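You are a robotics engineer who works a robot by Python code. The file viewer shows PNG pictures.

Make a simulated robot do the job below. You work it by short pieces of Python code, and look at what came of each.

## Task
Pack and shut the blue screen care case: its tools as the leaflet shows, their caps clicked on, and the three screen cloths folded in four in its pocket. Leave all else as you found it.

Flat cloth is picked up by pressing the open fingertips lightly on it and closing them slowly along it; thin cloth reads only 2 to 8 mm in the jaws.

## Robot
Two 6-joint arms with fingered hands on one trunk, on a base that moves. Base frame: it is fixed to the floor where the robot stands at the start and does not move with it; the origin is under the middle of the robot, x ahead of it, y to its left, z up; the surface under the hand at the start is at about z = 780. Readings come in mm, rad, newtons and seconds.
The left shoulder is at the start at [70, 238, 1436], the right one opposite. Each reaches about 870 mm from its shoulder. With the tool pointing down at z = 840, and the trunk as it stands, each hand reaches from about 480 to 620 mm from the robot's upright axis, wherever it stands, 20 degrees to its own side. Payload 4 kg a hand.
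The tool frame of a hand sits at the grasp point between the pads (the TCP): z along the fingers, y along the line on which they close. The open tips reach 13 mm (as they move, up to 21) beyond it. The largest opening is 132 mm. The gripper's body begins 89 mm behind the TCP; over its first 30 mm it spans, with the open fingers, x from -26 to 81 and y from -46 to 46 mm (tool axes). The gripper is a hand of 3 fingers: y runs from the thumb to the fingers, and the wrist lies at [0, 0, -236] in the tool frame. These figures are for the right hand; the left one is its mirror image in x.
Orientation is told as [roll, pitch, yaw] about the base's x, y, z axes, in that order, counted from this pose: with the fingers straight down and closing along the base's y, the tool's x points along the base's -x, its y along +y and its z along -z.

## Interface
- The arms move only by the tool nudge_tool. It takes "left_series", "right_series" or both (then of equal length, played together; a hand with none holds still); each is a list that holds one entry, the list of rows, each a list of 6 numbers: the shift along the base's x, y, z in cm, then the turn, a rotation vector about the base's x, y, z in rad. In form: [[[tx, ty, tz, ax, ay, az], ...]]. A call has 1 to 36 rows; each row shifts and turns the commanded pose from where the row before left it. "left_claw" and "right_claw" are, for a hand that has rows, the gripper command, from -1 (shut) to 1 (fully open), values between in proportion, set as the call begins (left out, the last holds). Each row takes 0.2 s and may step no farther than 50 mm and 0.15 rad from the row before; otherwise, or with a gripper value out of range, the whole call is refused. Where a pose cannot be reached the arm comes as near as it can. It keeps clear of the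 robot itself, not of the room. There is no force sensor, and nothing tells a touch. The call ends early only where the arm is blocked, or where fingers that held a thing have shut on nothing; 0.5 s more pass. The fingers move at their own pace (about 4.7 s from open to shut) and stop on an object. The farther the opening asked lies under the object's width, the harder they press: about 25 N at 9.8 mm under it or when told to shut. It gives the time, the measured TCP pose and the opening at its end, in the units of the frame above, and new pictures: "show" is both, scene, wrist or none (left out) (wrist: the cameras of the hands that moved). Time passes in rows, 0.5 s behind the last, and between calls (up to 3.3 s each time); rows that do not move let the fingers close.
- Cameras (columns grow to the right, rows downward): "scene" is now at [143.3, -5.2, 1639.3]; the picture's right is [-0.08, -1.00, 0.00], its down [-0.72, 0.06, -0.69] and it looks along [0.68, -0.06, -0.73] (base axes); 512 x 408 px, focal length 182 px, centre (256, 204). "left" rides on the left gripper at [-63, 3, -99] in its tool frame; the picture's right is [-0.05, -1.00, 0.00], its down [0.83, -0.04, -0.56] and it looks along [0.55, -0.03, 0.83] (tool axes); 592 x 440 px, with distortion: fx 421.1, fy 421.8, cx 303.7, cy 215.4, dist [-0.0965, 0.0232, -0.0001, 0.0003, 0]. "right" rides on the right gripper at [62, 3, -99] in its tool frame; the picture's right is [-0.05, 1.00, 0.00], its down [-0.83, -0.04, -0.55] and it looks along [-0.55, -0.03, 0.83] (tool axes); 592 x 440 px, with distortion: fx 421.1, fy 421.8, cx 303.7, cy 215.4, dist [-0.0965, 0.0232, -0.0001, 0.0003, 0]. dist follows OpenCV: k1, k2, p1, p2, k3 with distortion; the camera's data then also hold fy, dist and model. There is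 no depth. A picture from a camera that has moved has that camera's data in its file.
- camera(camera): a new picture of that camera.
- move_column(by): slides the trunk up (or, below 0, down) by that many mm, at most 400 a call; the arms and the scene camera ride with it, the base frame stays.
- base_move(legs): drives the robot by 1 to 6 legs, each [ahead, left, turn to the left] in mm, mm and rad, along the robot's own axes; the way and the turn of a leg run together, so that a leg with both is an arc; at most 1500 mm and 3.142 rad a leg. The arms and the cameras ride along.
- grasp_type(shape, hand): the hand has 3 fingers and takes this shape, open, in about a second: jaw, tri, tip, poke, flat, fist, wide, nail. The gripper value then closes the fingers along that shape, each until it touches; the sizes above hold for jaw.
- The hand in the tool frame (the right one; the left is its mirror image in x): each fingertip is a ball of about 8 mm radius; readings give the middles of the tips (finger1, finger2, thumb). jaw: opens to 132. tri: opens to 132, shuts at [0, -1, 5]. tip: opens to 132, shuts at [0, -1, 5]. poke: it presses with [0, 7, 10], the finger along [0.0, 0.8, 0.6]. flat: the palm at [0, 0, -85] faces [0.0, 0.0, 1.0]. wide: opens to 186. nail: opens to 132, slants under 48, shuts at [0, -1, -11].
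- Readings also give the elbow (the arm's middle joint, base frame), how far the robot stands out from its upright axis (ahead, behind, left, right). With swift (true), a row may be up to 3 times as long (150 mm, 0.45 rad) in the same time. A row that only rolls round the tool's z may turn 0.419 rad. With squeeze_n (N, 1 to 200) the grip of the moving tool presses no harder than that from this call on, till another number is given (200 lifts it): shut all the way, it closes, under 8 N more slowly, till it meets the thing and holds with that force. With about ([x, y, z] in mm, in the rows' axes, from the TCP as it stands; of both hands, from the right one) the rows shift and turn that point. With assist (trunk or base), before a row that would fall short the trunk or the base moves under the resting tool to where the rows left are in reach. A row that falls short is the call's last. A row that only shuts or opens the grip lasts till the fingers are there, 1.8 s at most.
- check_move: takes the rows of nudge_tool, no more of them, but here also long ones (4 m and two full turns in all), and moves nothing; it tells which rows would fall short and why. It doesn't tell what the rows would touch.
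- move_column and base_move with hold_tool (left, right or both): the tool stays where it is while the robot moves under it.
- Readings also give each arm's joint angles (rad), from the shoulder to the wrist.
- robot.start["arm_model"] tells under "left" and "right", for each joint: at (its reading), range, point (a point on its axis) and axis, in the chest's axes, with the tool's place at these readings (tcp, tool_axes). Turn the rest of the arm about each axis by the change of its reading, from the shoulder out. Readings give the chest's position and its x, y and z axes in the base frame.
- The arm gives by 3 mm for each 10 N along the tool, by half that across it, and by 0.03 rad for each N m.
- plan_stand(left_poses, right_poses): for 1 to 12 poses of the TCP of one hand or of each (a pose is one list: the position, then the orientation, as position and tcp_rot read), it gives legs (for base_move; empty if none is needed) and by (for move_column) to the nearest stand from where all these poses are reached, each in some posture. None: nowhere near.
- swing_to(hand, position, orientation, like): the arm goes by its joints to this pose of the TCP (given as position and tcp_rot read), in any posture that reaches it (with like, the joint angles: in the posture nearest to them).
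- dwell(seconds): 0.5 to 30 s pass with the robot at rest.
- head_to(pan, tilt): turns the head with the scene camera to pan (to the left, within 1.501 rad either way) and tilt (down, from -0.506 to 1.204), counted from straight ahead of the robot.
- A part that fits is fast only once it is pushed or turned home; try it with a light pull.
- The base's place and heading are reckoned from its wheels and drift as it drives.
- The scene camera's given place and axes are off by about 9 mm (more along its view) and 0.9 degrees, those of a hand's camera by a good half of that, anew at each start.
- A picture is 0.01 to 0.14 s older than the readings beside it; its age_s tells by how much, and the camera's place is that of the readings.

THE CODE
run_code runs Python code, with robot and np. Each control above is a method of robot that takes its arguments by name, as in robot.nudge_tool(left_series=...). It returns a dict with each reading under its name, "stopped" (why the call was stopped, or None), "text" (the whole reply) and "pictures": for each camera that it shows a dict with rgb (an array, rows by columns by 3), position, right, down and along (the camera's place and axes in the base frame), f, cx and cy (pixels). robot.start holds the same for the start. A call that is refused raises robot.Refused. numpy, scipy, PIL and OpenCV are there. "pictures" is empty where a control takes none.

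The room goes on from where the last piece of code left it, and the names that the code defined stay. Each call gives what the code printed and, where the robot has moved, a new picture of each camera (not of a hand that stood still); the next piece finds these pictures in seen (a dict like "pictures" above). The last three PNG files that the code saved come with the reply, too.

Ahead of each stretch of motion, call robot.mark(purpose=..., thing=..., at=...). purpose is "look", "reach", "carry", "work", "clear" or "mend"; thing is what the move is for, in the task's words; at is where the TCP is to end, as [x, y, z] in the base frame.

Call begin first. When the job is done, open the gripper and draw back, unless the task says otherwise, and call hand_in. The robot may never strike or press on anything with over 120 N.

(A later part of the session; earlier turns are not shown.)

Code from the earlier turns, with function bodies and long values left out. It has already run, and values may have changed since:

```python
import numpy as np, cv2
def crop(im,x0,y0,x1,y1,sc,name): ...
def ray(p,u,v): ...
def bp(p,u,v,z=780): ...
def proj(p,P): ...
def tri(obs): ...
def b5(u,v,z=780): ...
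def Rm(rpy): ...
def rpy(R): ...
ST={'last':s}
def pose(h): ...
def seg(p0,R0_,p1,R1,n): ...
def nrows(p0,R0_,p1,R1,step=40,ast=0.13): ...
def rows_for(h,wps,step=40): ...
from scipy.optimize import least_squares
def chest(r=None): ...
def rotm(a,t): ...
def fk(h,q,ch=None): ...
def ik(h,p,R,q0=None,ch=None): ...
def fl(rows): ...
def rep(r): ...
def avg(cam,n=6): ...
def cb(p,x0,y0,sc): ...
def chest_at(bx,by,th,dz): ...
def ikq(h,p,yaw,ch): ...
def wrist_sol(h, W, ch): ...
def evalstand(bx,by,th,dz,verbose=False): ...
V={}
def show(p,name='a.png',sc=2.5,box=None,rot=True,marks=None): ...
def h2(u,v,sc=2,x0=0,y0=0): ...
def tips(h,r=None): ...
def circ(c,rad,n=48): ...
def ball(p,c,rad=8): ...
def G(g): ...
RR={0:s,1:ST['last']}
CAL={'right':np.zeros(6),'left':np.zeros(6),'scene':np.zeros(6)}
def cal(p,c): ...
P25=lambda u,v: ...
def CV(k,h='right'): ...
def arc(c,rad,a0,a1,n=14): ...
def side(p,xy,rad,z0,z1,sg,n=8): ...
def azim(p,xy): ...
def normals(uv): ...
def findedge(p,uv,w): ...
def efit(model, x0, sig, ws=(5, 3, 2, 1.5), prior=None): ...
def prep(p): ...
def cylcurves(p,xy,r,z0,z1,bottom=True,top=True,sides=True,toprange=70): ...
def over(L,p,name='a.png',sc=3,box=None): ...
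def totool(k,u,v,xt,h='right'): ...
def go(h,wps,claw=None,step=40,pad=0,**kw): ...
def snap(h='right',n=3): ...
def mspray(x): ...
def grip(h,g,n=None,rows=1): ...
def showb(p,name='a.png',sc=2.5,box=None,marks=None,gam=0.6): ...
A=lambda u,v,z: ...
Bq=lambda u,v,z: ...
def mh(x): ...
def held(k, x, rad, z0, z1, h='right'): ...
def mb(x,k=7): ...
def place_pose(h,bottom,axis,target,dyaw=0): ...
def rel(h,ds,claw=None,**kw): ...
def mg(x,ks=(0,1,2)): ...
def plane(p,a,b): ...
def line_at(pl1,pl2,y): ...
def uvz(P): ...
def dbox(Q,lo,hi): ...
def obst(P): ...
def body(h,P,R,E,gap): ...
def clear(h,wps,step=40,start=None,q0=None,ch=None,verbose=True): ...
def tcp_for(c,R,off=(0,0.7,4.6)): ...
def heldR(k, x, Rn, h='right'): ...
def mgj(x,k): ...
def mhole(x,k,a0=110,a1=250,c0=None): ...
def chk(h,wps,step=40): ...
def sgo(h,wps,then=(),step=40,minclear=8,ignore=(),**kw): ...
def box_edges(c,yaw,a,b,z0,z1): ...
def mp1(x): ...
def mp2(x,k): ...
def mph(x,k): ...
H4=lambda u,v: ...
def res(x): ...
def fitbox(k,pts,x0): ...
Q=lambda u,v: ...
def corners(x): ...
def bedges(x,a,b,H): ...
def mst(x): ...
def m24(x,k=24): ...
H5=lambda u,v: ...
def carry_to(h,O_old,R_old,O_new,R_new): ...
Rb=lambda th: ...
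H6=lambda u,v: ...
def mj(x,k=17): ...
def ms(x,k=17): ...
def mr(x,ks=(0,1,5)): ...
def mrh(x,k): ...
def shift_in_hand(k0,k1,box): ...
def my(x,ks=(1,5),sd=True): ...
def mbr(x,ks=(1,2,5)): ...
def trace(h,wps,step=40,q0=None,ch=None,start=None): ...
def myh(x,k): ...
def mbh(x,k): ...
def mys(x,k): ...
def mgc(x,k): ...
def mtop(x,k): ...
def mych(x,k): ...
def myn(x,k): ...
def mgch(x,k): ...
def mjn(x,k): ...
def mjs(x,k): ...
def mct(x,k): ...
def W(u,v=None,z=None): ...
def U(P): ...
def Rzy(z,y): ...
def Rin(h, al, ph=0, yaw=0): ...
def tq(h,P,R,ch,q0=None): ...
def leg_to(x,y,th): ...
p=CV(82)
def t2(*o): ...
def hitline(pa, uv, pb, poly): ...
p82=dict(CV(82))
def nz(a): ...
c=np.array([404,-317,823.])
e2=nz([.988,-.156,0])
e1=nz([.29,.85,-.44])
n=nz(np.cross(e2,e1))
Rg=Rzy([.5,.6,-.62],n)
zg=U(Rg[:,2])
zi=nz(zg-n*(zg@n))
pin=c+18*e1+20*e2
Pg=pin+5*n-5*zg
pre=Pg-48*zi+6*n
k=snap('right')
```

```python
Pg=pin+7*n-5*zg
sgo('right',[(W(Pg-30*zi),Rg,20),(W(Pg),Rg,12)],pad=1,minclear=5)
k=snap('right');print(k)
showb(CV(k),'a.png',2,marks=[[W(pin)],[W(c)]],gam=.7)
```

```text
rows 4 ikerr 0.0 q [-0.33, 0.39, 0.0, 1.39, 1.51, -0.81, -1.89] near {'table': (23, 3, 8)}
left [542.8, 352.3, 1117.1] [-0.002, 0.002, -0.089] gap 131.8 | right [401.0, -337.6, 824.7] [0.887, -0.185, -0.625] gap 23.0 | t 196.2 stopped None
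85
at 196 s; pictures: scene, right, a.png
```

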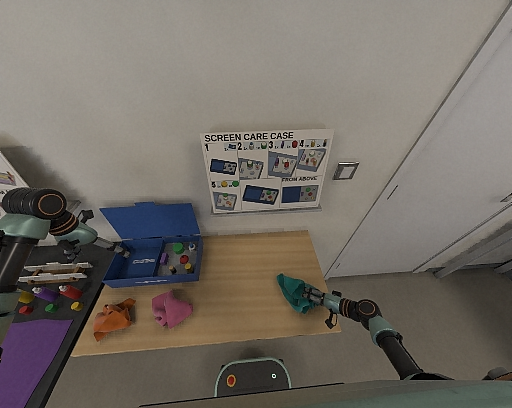

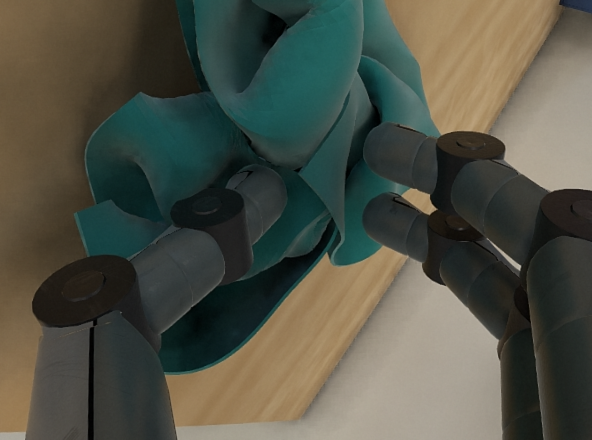

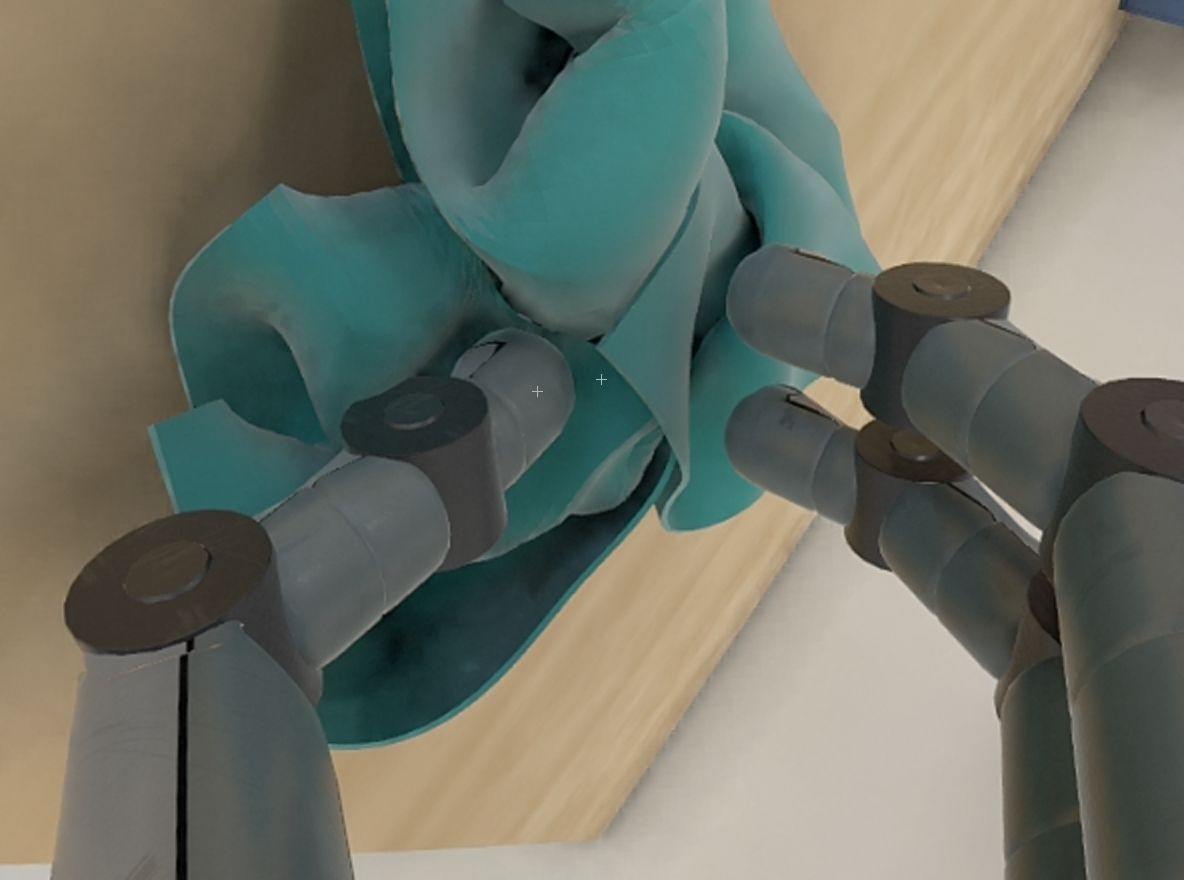

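```python
P,R=pose('right')
for z in(815,820,825,830,835):
    X=bp(CV(85),*h2(598,343,2,0,0),z);X2=bp(CV(85),*h2(660,425,2,0,0),z);print(z,U(X).round(1),((X-P)@R).round(1),U(X2).round(1),((X2-P)@R).round(1))
print(((W(c)-P)@R).round(1))
print(U(tips('right')).round(1))
showb(CV(85),'a.png',5,(220,90,400,280),gam=.6)
S=avg('scene',6);showb(S,'b.png',10,(265,260,345,325),gam=.6)
```

```text
815 [ 422.  -302.4  815. ] [ 6.9 -7.4  4.5] [ 456.6 -298.9  815. ] [-20.5   1.9  24. ]
820 [ 413.5 -305.2  820. ] [11.6 -7.1 -4.6] [ 445.2 -302.   820. ] [-13.4   1.4  13.3]
825 [ 405. -308.  825.] [ 16.4  -6.7 -13.6] [ 433.7 -305.1  825. ] [-6.3  1.   2.5]
830 [ 396.5 -310.9  830. ] [ 21.2  -6.4 -22.7] [ 422.3 -308.2  830. ] [ 0.9  0.5 -8.2]
835 [ 388.  -313.7  835. ] [ 26.   -6.1 -31.7] [ 410.8 -311.4  835. ] [  8.    0.  -18.9]
[ 13.1 -14.  -18.3]
[[ 423.4 -283.9  835.3]
 [ 443.4 -295.8  838.7]
 [ 425.  -314.2  807.3]]
at 196 s; pictures: a.png, b.png
```

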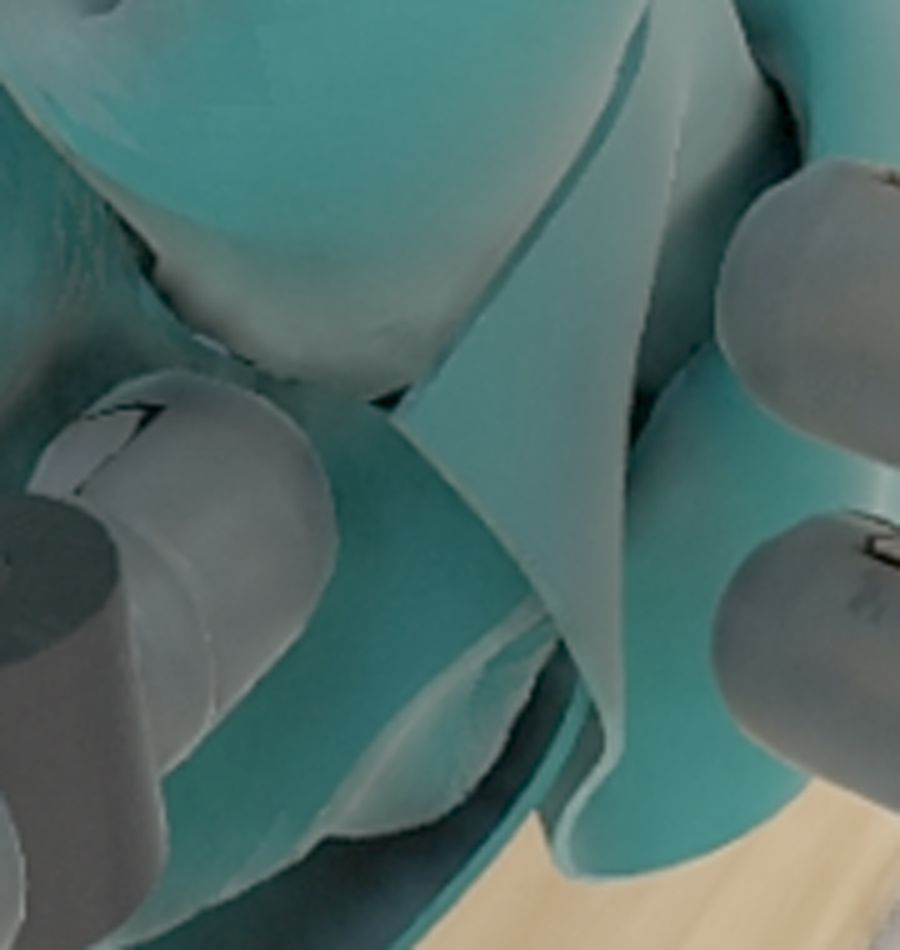

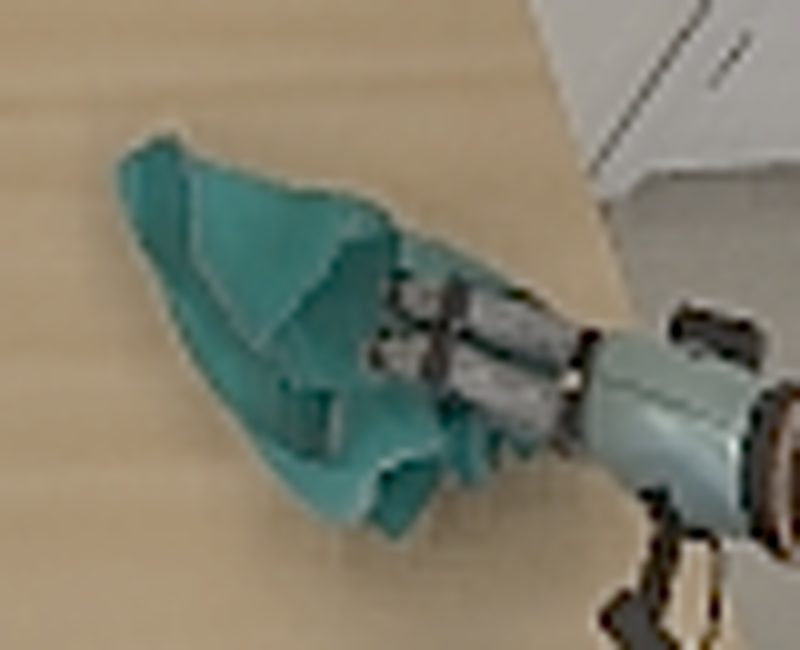

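```python
P,R=pose('right')
rel('right',[list(R@[1,6,2]),list(R@[2,1,7]),list(R@[1,0,7]),[0,0,0]])
k=snap('right');print(k)
showb(CV(k),'a.png',4,(200,70,440,290),gam=.6)
```

```text
left [542.9, 352.3, 1117.1] [-0.002, 0.002, -0.089] gap 131.8 | right [408.5, -322.5, 818.8] [0.885, -0.187, -0.625] gap 23.0 | t 197.5 stopped None
86
at 198 s; pictures: scene, right, a.png
```

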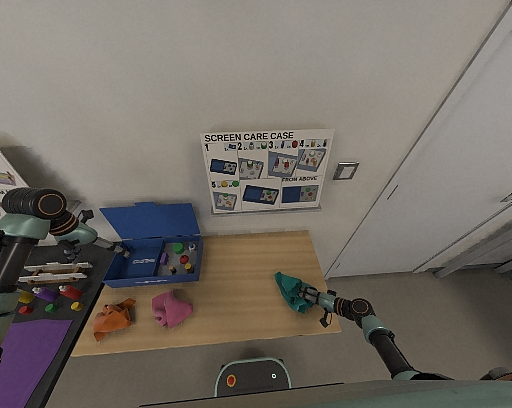

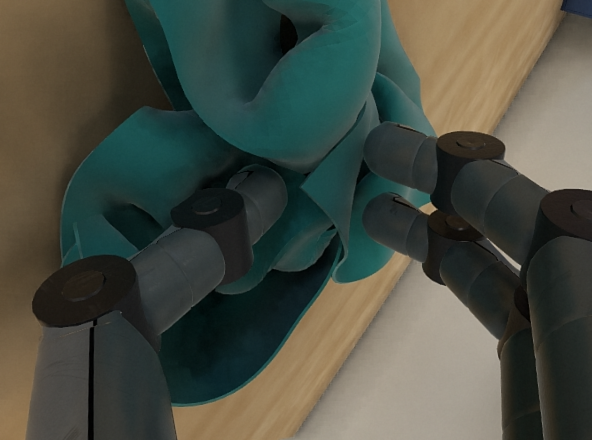

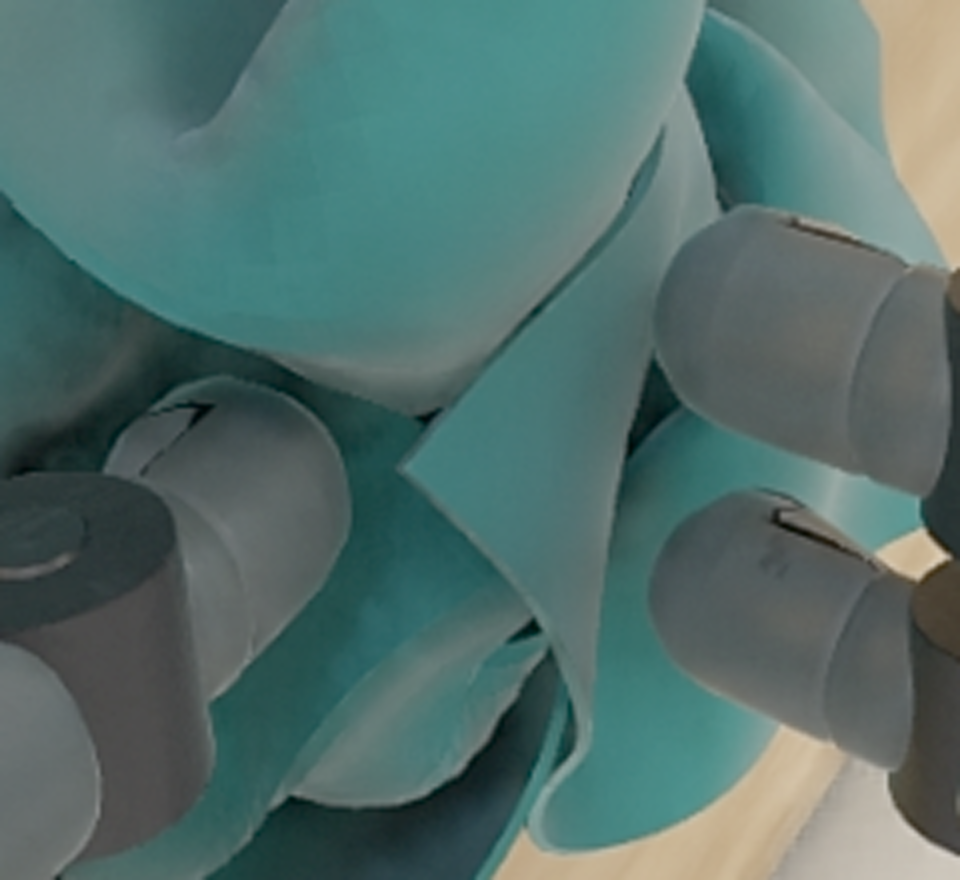

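```python
P,R=pose('right')
robot.mark(purpose='work',thing='teal screen cloth')
rel('right',[list(R@[-1,0,3]),list(R@[-1,0,3]),list(R@[0,0,2])]+[[0,0,0]]*4,claw=-1,squeeze_n=25)
print(ST['last']['right_fingertips'])
k=snap('right');print(k)
showb(CV(k),'a.png',4,(200,70,440,290),gam=.6)
```

```text
left [542.8, 352.5, 1117.0] [-0.002, 0.002, -0.089] gap 131.8 | right [413.9, -319.4, 814.6] [0.885, -0.185, -0.625] gap 0.0 | t 199.4 stopped None
[[12.0, 3.8, 6.9], [-12.3, 4.5, 5.8], [-0.1, -7.2, 5.4]]
87
at 200 s; pictures: scene, right, a.png
```

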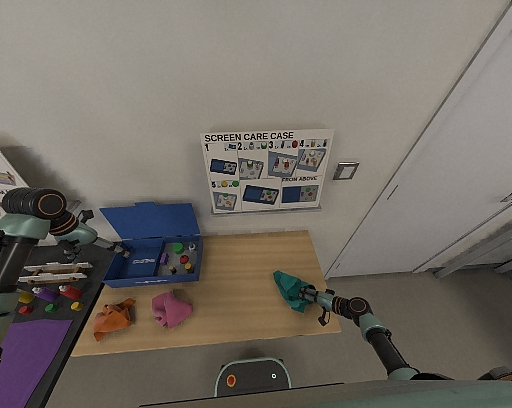

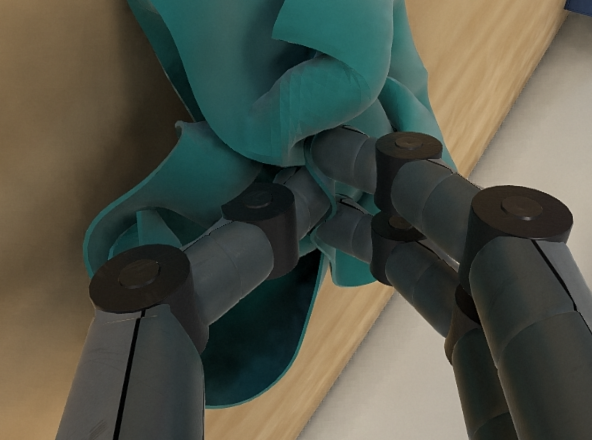

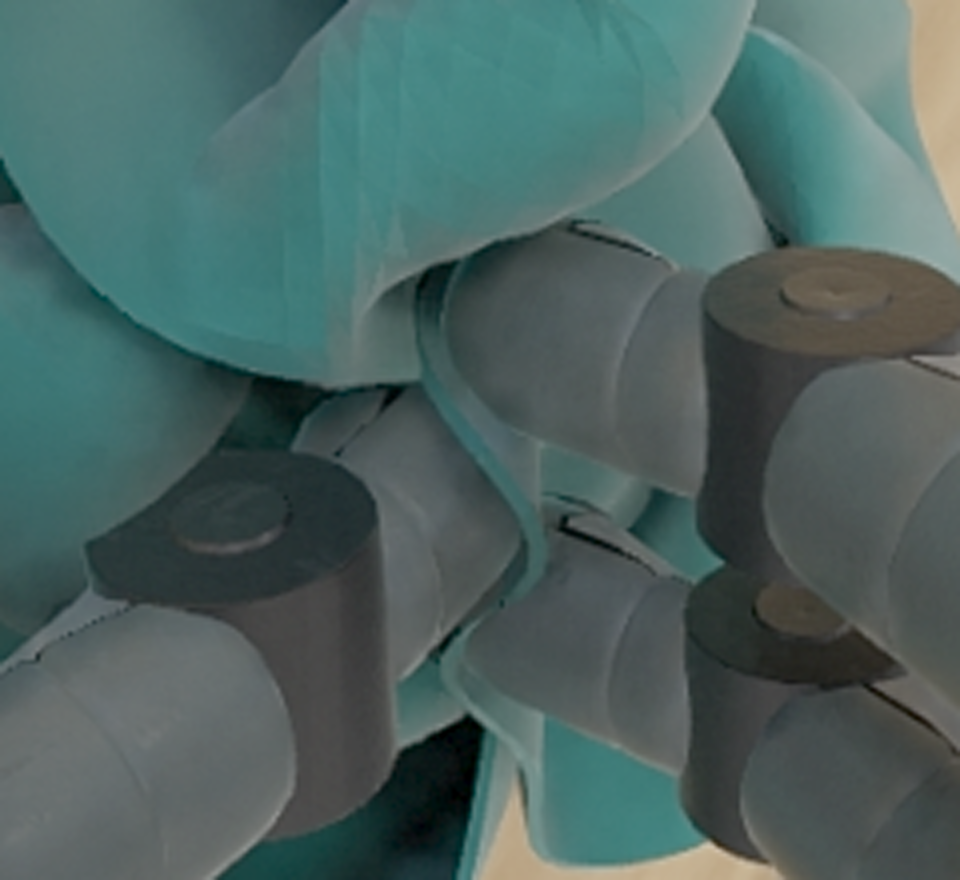

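```python
P,R=pose('right');Pu=U(P)
Rh=Rin('right',1.2,0.15)
wps=[(W(Pu+[0,5,50]),None,20),(W(455,-230,1020),Rin('right',1.0,.45),35),(W(470,-120,1200),Rh,35)]
robot.mark(purpose='work',thing='teal screen cloth',at=[float(a) for a in wps[-1][0]])
sgo('right',wps,pad=3,minclear=5)
print(ST['last']['right_fingertips'])
k=snap('right');print(k)
showb(CV(k),'a.png',2,gam=.7)
S=avg('scene',4);showb(S,'b.png',5,(170,170,400,380),gam=.7)
```

```text
rows 19 ikerr 0.0 q [0.12, 0.24, 0.0, 2.07, 1.46, -1.63, 0.46] near {}
left [542.5, 352.3, 1117.2] [-0.002, 0.002, -0.089] gap 131.8 | right [459.3, -157.1, 1200.4] [0.398, 1.171, -1.281] gap 0.0 | t 204.0 stopped None
[[12.0, 3.8, 6.9], [-11.4, 1.7, 4.6], [-0.2, -6.8, 4.1]]
88
at 205 s; pictures: scene, right, a.png, b.png
```

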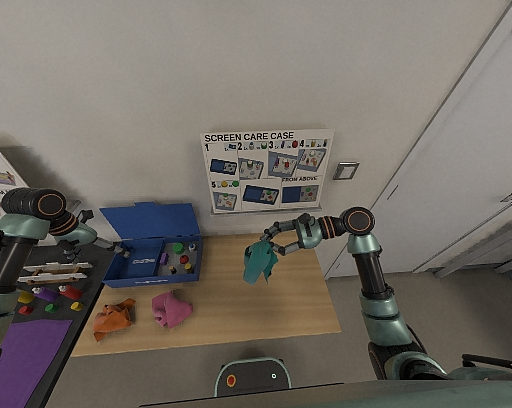

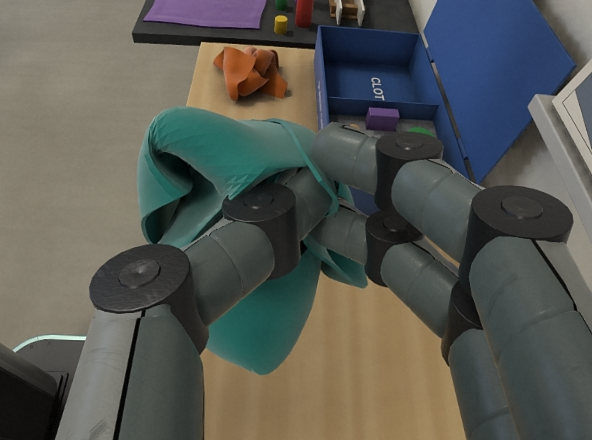

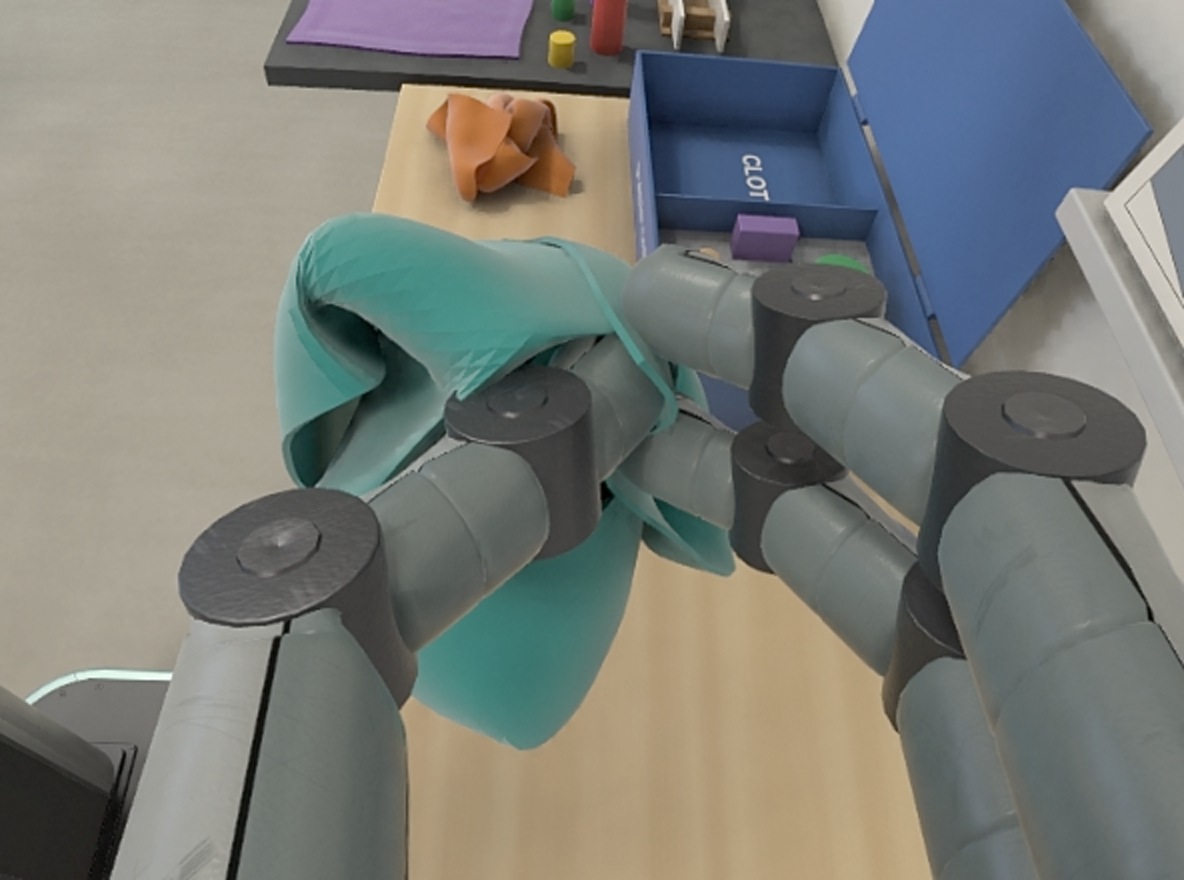

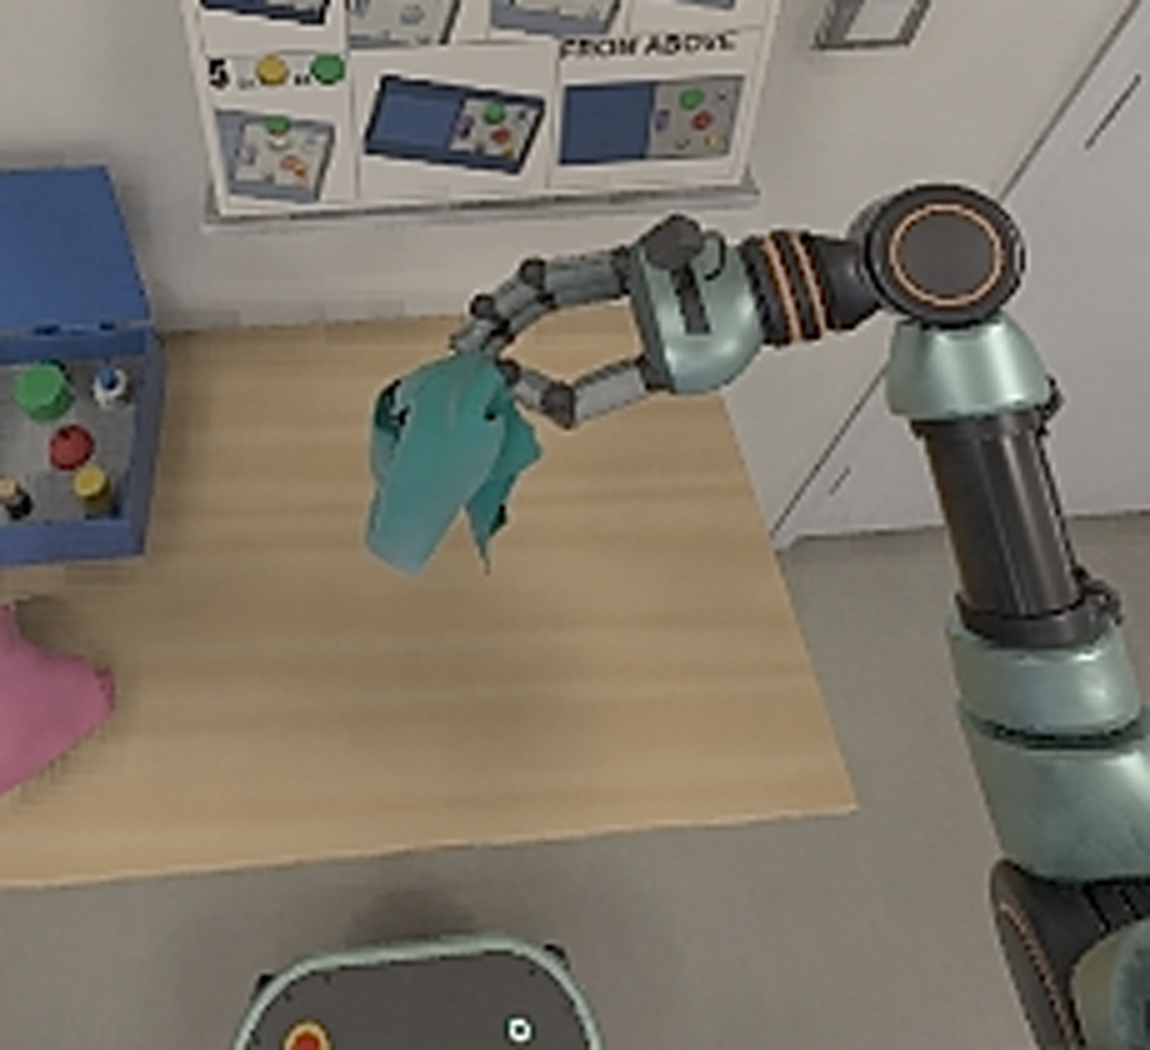

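```python
wps=[(W(460,90,1110),Rin('left',1.5,0.0))]
robot.mark(purpose='reach',thing='teal screen cloth',at=[float(a) for a in wps[-1][0]])
sgo('left',wps,pad=1,claw=G(45))
k=snap('left');print(k)
showb(CV(k,'left'),'a.png',2,gam=.7)
S=avg('scene',4);showb(S,'b.png',5,(130,170,360,380),gam=.7)
```

```text
rows 16 ikerr 0.0 q [-0.02, 0.44, 0.0, 1.62, 1.94, -1.54, 0.03] near {}
Traceback (most recent call last):
  File "code118", line 4, in <module>
    sgo('left',wps,pad=1,claw=G(45))
    ~~~^^^^^^^^^^^^^^^^^^^^^^^^^^^^^
  File "code37", line 8, in sgo
    if 'every row is in reach' not in t or bad: raise RuntimeError('NOT MOVED: '+t+str(bad))
                                                ^^^^^^^^^^^^^^^^^^^^^^^^^^^^^^^^^^^^^^^^^^^^
RuntimeError: NOT MOVED: left hand would fall short: row 6 (row 6: the arm can't take that pose from this posture; short by 6.0 mm and 0.035 rad; another posture of the arm reaches the last pose; with assist the robot looks for a place from which the rows are in reach){}
at 205 s; pictures: scene
```

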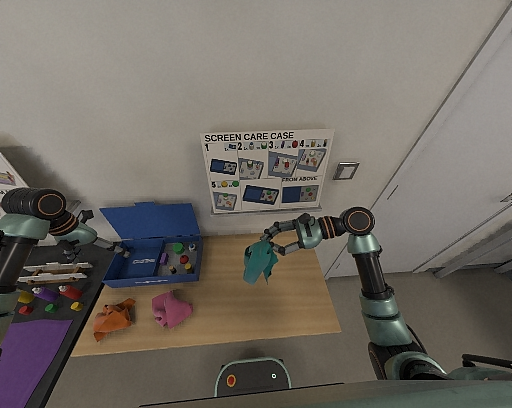

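```python
def jw(h,P,R,n=6,start=None,q0=None,dq=None):
    q0=np.array(q0 if q0 is not None else ST['last'][h+'_joint angles'],float)
    p0,R0=start or pose(h)
    qa,e=ik(h,p0,R0,q0);qb,e=ik(h,P,R,qa);out=[]
    if e>1: print('ik err',e)
    for i in range(1,n):
        t=i/n;q=qa+(qb-qa)*t
        if dq is not None:q=q+np.array(dq)*np.sin(np.pi*t)
        a,b,_=fk(h,q);out.append((a,b))
    return out+[(P,R)]
wps=jw('left',W(460,90,1110),Rin('left',1.5,0.0),4,dq=[0,0,0,0,0,.08,0])
print([U(w[0]).round() for w in wps])
sgo('left',wps,pad=1,claw=G(45))
k=snap('left');print(k)
showb(CV(k,'left'),'a.png',2,gam=.7)
S=avg('scene',4);showb(S,'b.png',5,(130,170,360,380),gam=.7)
```

```text
[array([ 513.,  296., 1075.]), array([ 500.,  204., 1065.]), array([ 479.,  134., 1080.]), array([ 460.,   90., 1110.])]
rows 18 ikerr 0.0 q [-0.02, 0.44, 0.0, 1.62, 1.94, -1.54, 0.03] near {}
left [464.4, 52.4, 1111.2] [-0.005, -1.498, -1.642] gap 44.2 | right [459.7, -157.4, 1200.2] [0.4, 1.171, -1.281] gap 0.0 | t 209.3 stopped None
89
at 209 s; pictures: scene, left, a.png, b.png
```

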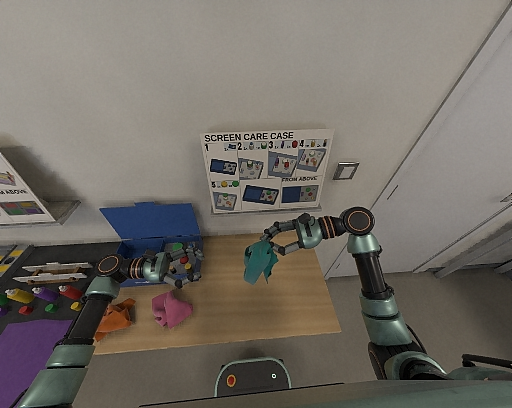

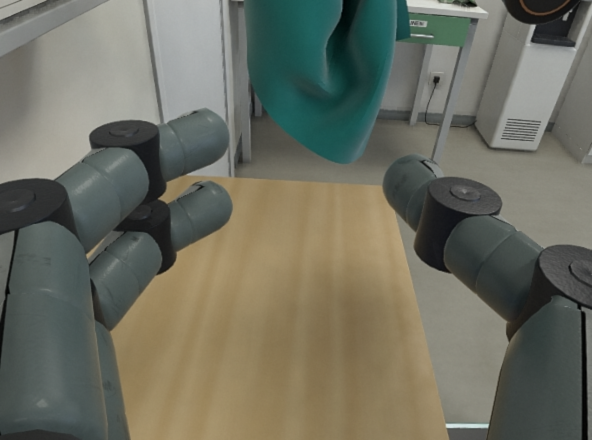

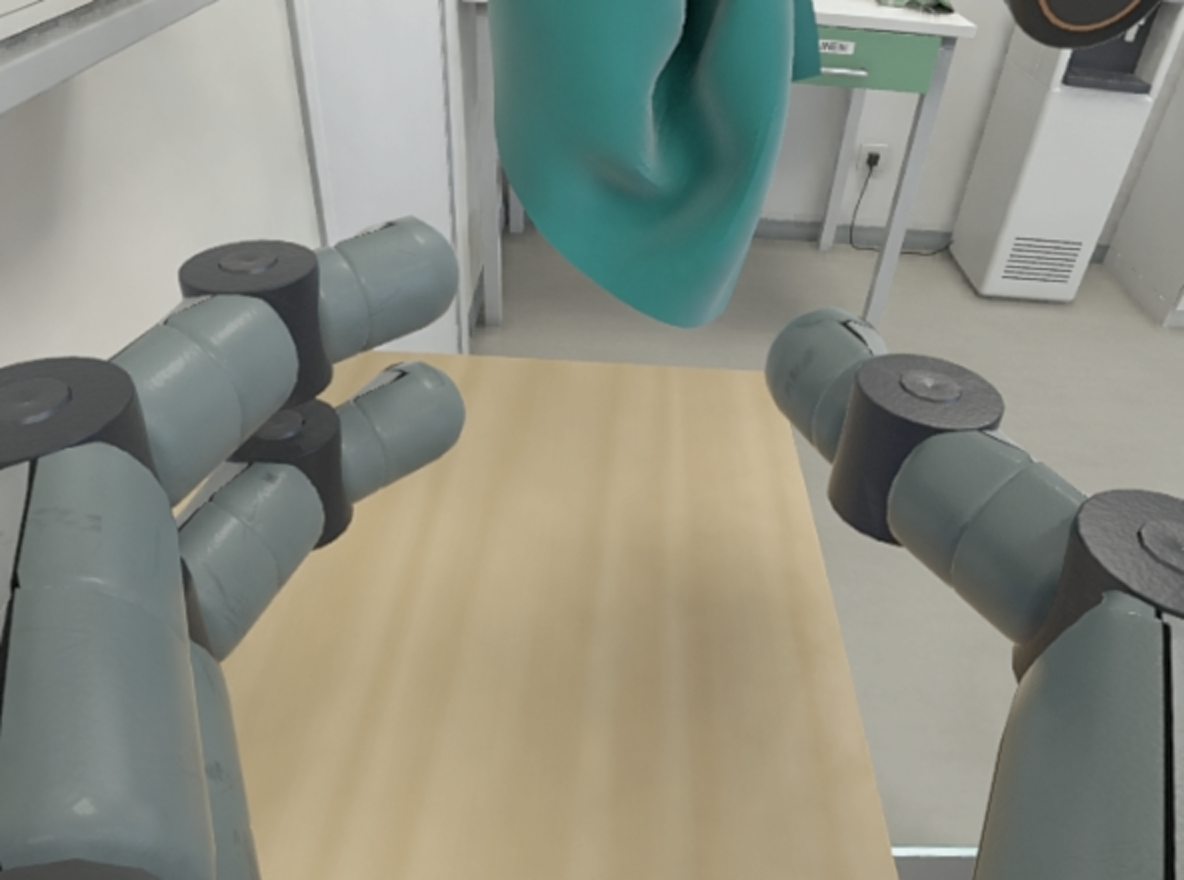

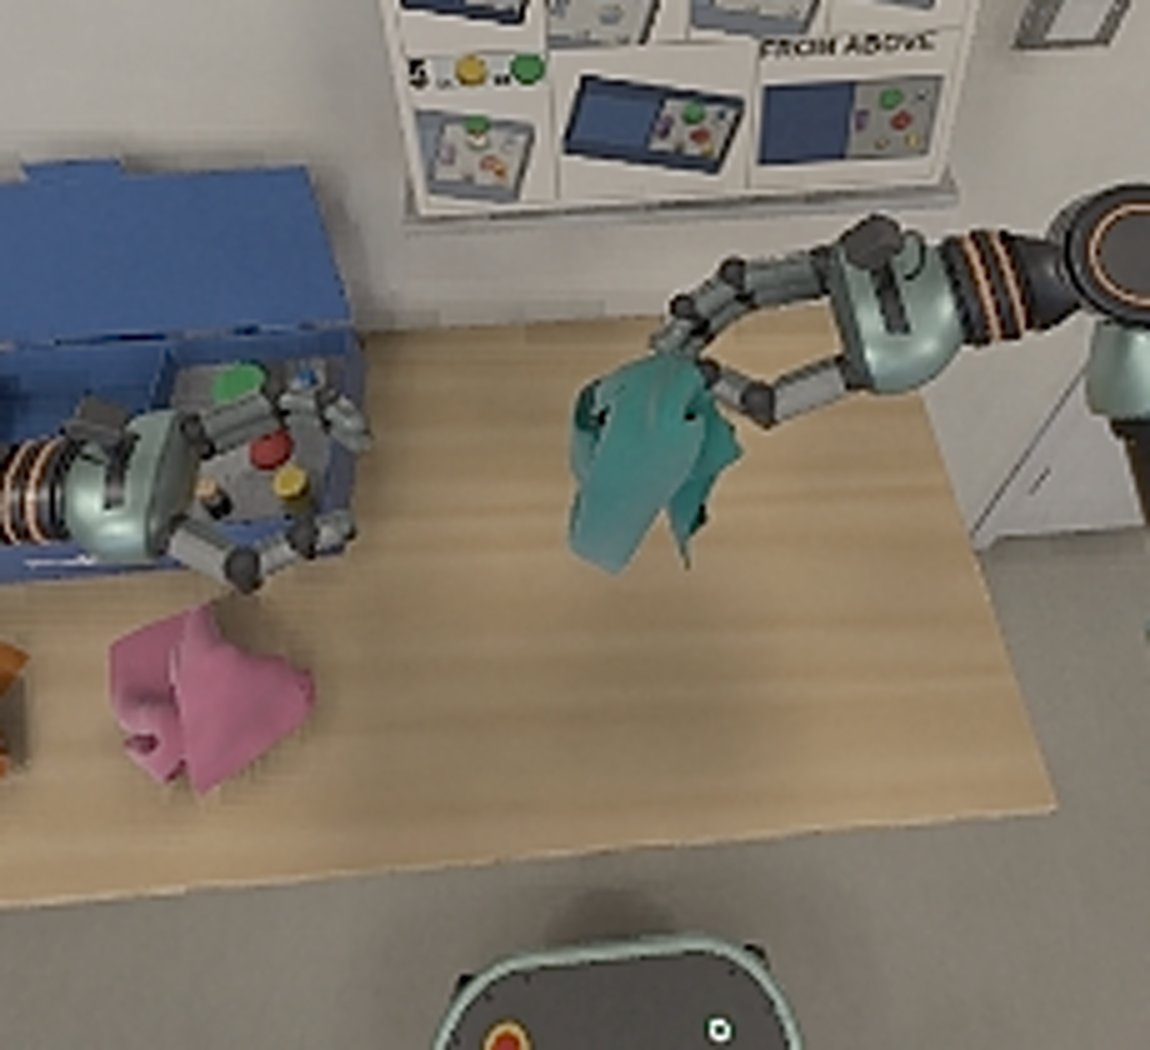

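```python
showb(V[89],'a.png',6,(150,90,270,260),gam=.8)
showb(V[89],'b.png',6,(360,130,480,250),gam=.8)
showb(S,'c.png',12,(225,215,305,295),gam=.7,marks=[[t] for t in tips('right')])
```

```text
at 209 s; pictures: a.png, b.png, c.png
```

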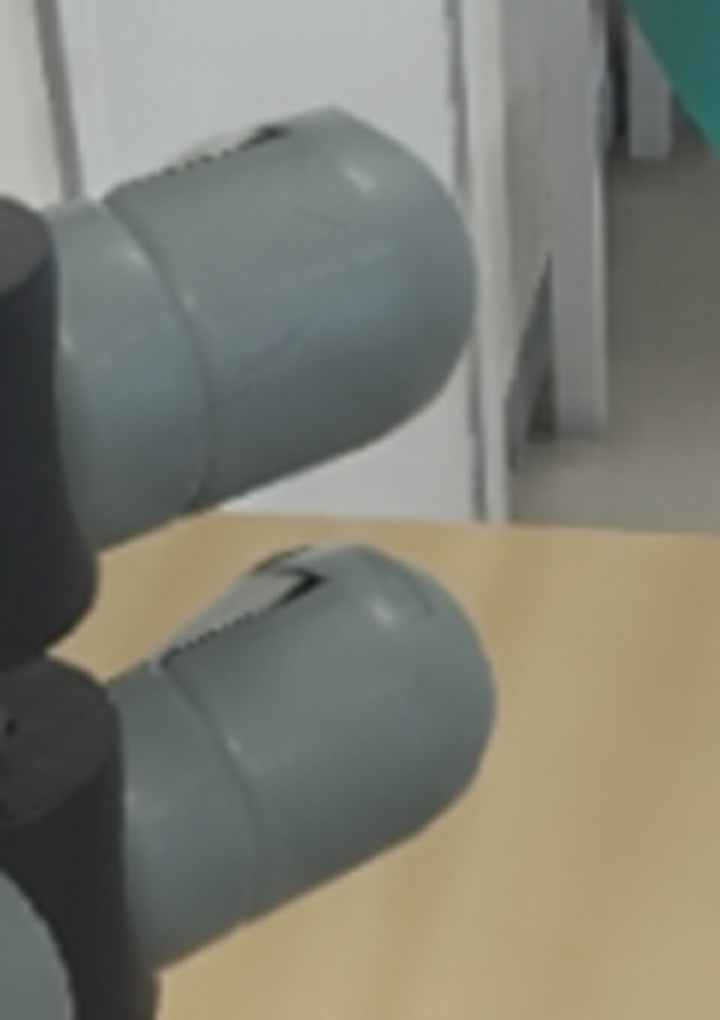

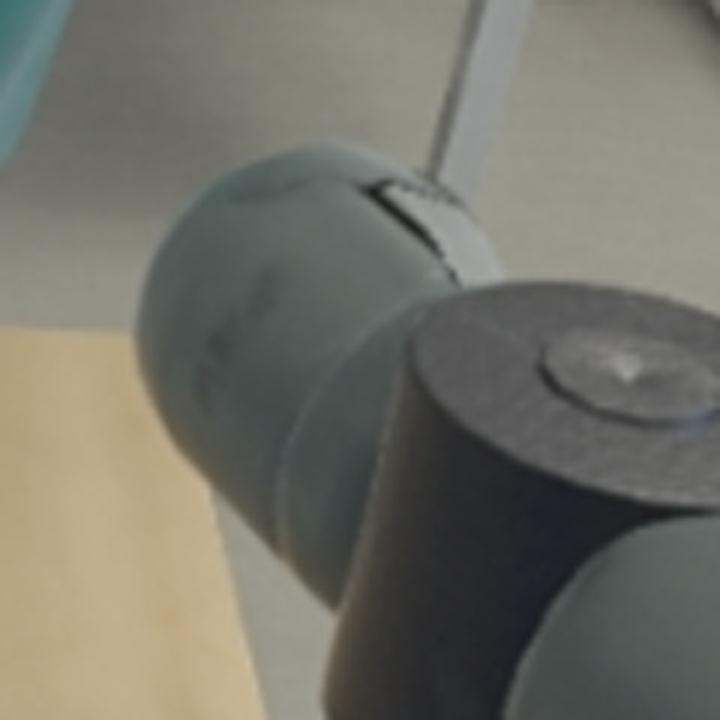

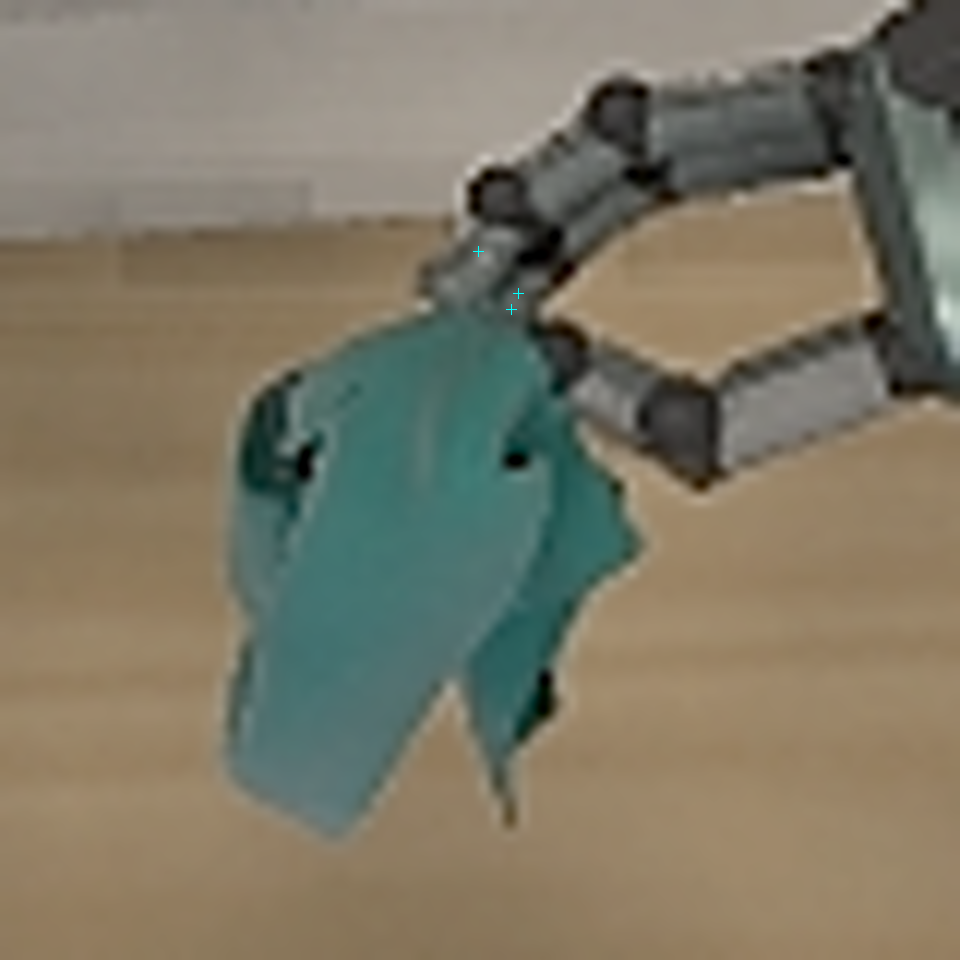

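```python
TL=tips('left',RR[89])
sil=[(0,8,[h2(u,v,6,150,90) for u,v in[(440,180),(470,240),(476,300),(460,360),(415,415),(370,443)]]),
     (1,8,[h2(u,v,6,150,90) for u,v in[(450,600),(485,650),(496,710),(478,770),(435,822)]]),
     (2,9,[h2(u,v,6,360,130) for u,v in[(250,165),(180,220),(140,290),(137,360),(165,430)]])]
def res(c):
    p=cal(V[89],c);r=[]
    for i,rad,pts in sil:
        for u,v in pts:
            o,d=ray(p,u,v);d/=np.linalg.norm(d);r.append((np.linalg.norm(np.cross(TL[i]-o,d))-rad)/.4)
    for u,v in[(365,351),(600,362),(765,370)]: r.append((U(bp(p,*h2(u,v,2,0,0),779.5))[1]+417)/3)
    for u,v in[(795,440),(895,878)]: r.append((U(bp(p,*h2(u,v,2,0,0),779.5))[0]-299.5)/2)
    p=cal(V[83],c)
    for u,v in[(256,373),(640,390),(1040,409)]: r.append((U(bp(p,*h2(u,v,2,0,0),779.5))[0]-299.5)/2.5)
    return np.r_[r,c[:3]/5,c[3:]/.009]
s=least_squares(res,np.zeros(6));print(s.x.round(4).tolist(),res(s.x).round(1));CAL['left']=s.x
print('FL corner',U(bp(CV(83,'left'),*h2(256,373,2,0,0),779.5)))
FLc=bp(CV(83,'left'),*h2(256,373,2,0,0),779.5)
showb(S,'a.png',4,(60,200,360,370),gam=.7,marks=[[t] for t in tips('right')]+[[t] for t in tips('left')]+[[W(299,-416,779.5)],[FLc],[W(785,-418,779.5)]])
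```

```text
[-1.1846, 2.9966, -3.8087, -0.0079, 0.0047, 0.001] [-1.1 -0.8 -0.5 -0.1  0.1  0.5 -0.3  0.5  0.9  0.7  0.5  0.9  0.2  0.2
 -0.3 -0.9  1.2  1.6  1.6 -0.7  2.4  3.9  3.   2.1 -0.2  0.6 -0.8 -0.9
  0.5  0.1]
FL corner [309.2 599.3 779.5]
at 209 s; pictures: a.png
```

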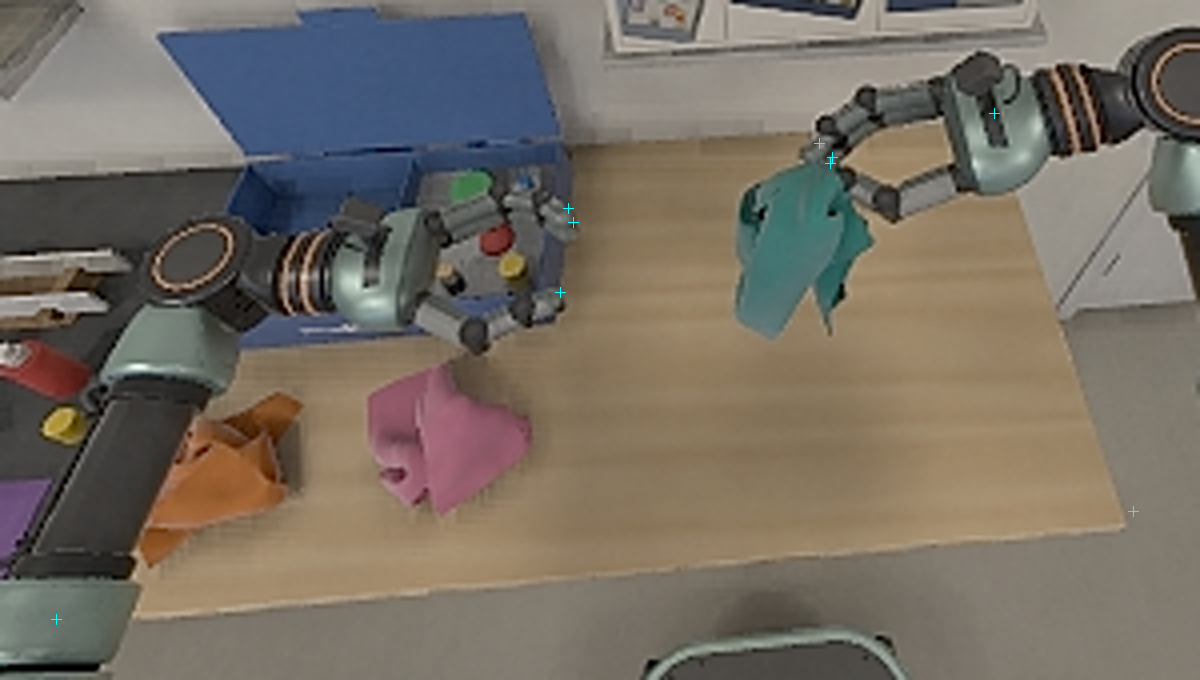

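```python
def res(x):
    c=x[:6];cs=x[6:12];a=x[12];p=cal(V[89],c);r=[]
    fe=lambda X:(U(X)[0]-299-a*(U(X)[1]+416));re=lambda X:(U(X)[1]+416+a*(U(X)[0]-299))
    for i,rad,pts in sil:
        for u,v in pts:
            o,d=ray(p,u,v);d/=np.linalg.norm(d);r.append((np.linalg.norm(np.cross(TL[i]-o,d))-rad)/.4)
    for u,v in[(365,351),(600,362),(765,370)]: r.append(re(bp(p,*h2(u,v,2,0,0),779.5))/3)
    for u,v in[(795,440),(895,878)]: r.append(fe(bp(p,*h2(u,v,2,0,0),779.5))/2)
    p=cal(V[83],c)
    for u,v in[(256,373),(640,390),(1040,409)]: r.append(fe(bp(p,*h2(u,v,2,0,0),779.5))/2)
    ps=cal(S,cs)
    for u,v in[(1125,527),(600,574),(140,619)]: r.append(fe(bp(ps,*h2(u,v,4,60,200),779.5))/2)
    for u,v in[(1125,527),(1020,195)]: r.append(re(bp(ps,*h2(u,v,4,60,200),779.5))/2)
    TRr=tips('right')
    for X,uv in[(TL[2],h2(553,303,4,60,200)),(TL[0],h2(560,219,4,60,200)),(TL[1],h2(566,233,4,60,200)),(TRr[0],h2(452,283,12,225,215))]: r+=list((proj(ps,X)[0]-uv)/.6)
    return np.r_[r,c[:3]/5,c[3:]/.009,cs[:3]/8,cs[3:]/.015]
s=least_squares(res,np.zeros(13));print(s.x.round(4).tolist(),res(s.x).round(1));CAL['left']=s.x[:6];CAL['scene']=s.x[6:12]
def SC(n=4): return cal(avg('scene',n),CAL['scene'])
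Sc=cal(S,CAL['scene'])
print(tri([(Sc,*h2(510,828,12,225,215)),(CV(89,'left'),*h2(821,75,2,0,0))]))
X,e=tri([(Sc,*h2(510,828,12,225,215)),(CV(89,'left'),*h2(821,75,2,0,0))]);print(U(X))
X2,e=tri([(Sc,*h2(335,838,12,225,215)),(CV(89,'left'),*h2(695,327,2,0,0))]);print(U(X2),e)
showb(CV(88),'a.png',2,gam=.7,marks=[[X],[X2]])
```

```text
[-0.7246, 3.6521, -3.6211, -0.0025, 0.0006, 0.0056, 4.932, -2.9737, -0.3703, 0.0103, -0.0005, -0.0051, 0.0135] [-0.7 -0.5 -0.3 -0.1 -0.   0.3 -0.1  0.5  0.7  0.3  0.1  0.6  0.   0.3
 -0.1 -0.6 -0.  -0.  -0.2 -0.2  0.9  0.  -0.2 -0.2 -0.1  0.3 -0.9  1.7
 -1.5 -0.7  0.2  0.2 -0.2 -0.2 -0.2  0.6  0.6 -0.1  0.7 -0.7 -0.3  0.1
  0.6  0.6 -0.4 -0.   0.7 -0.  -0.3]
(array([ 376.1, -145.8, 1103.7]), [1.9, 1.9])
[ 386.6 -114.9 1103.7]
[ 422.1  -75.3 1020.8] [1.8, 1.8]
at 209 s; pictures: a.png
```

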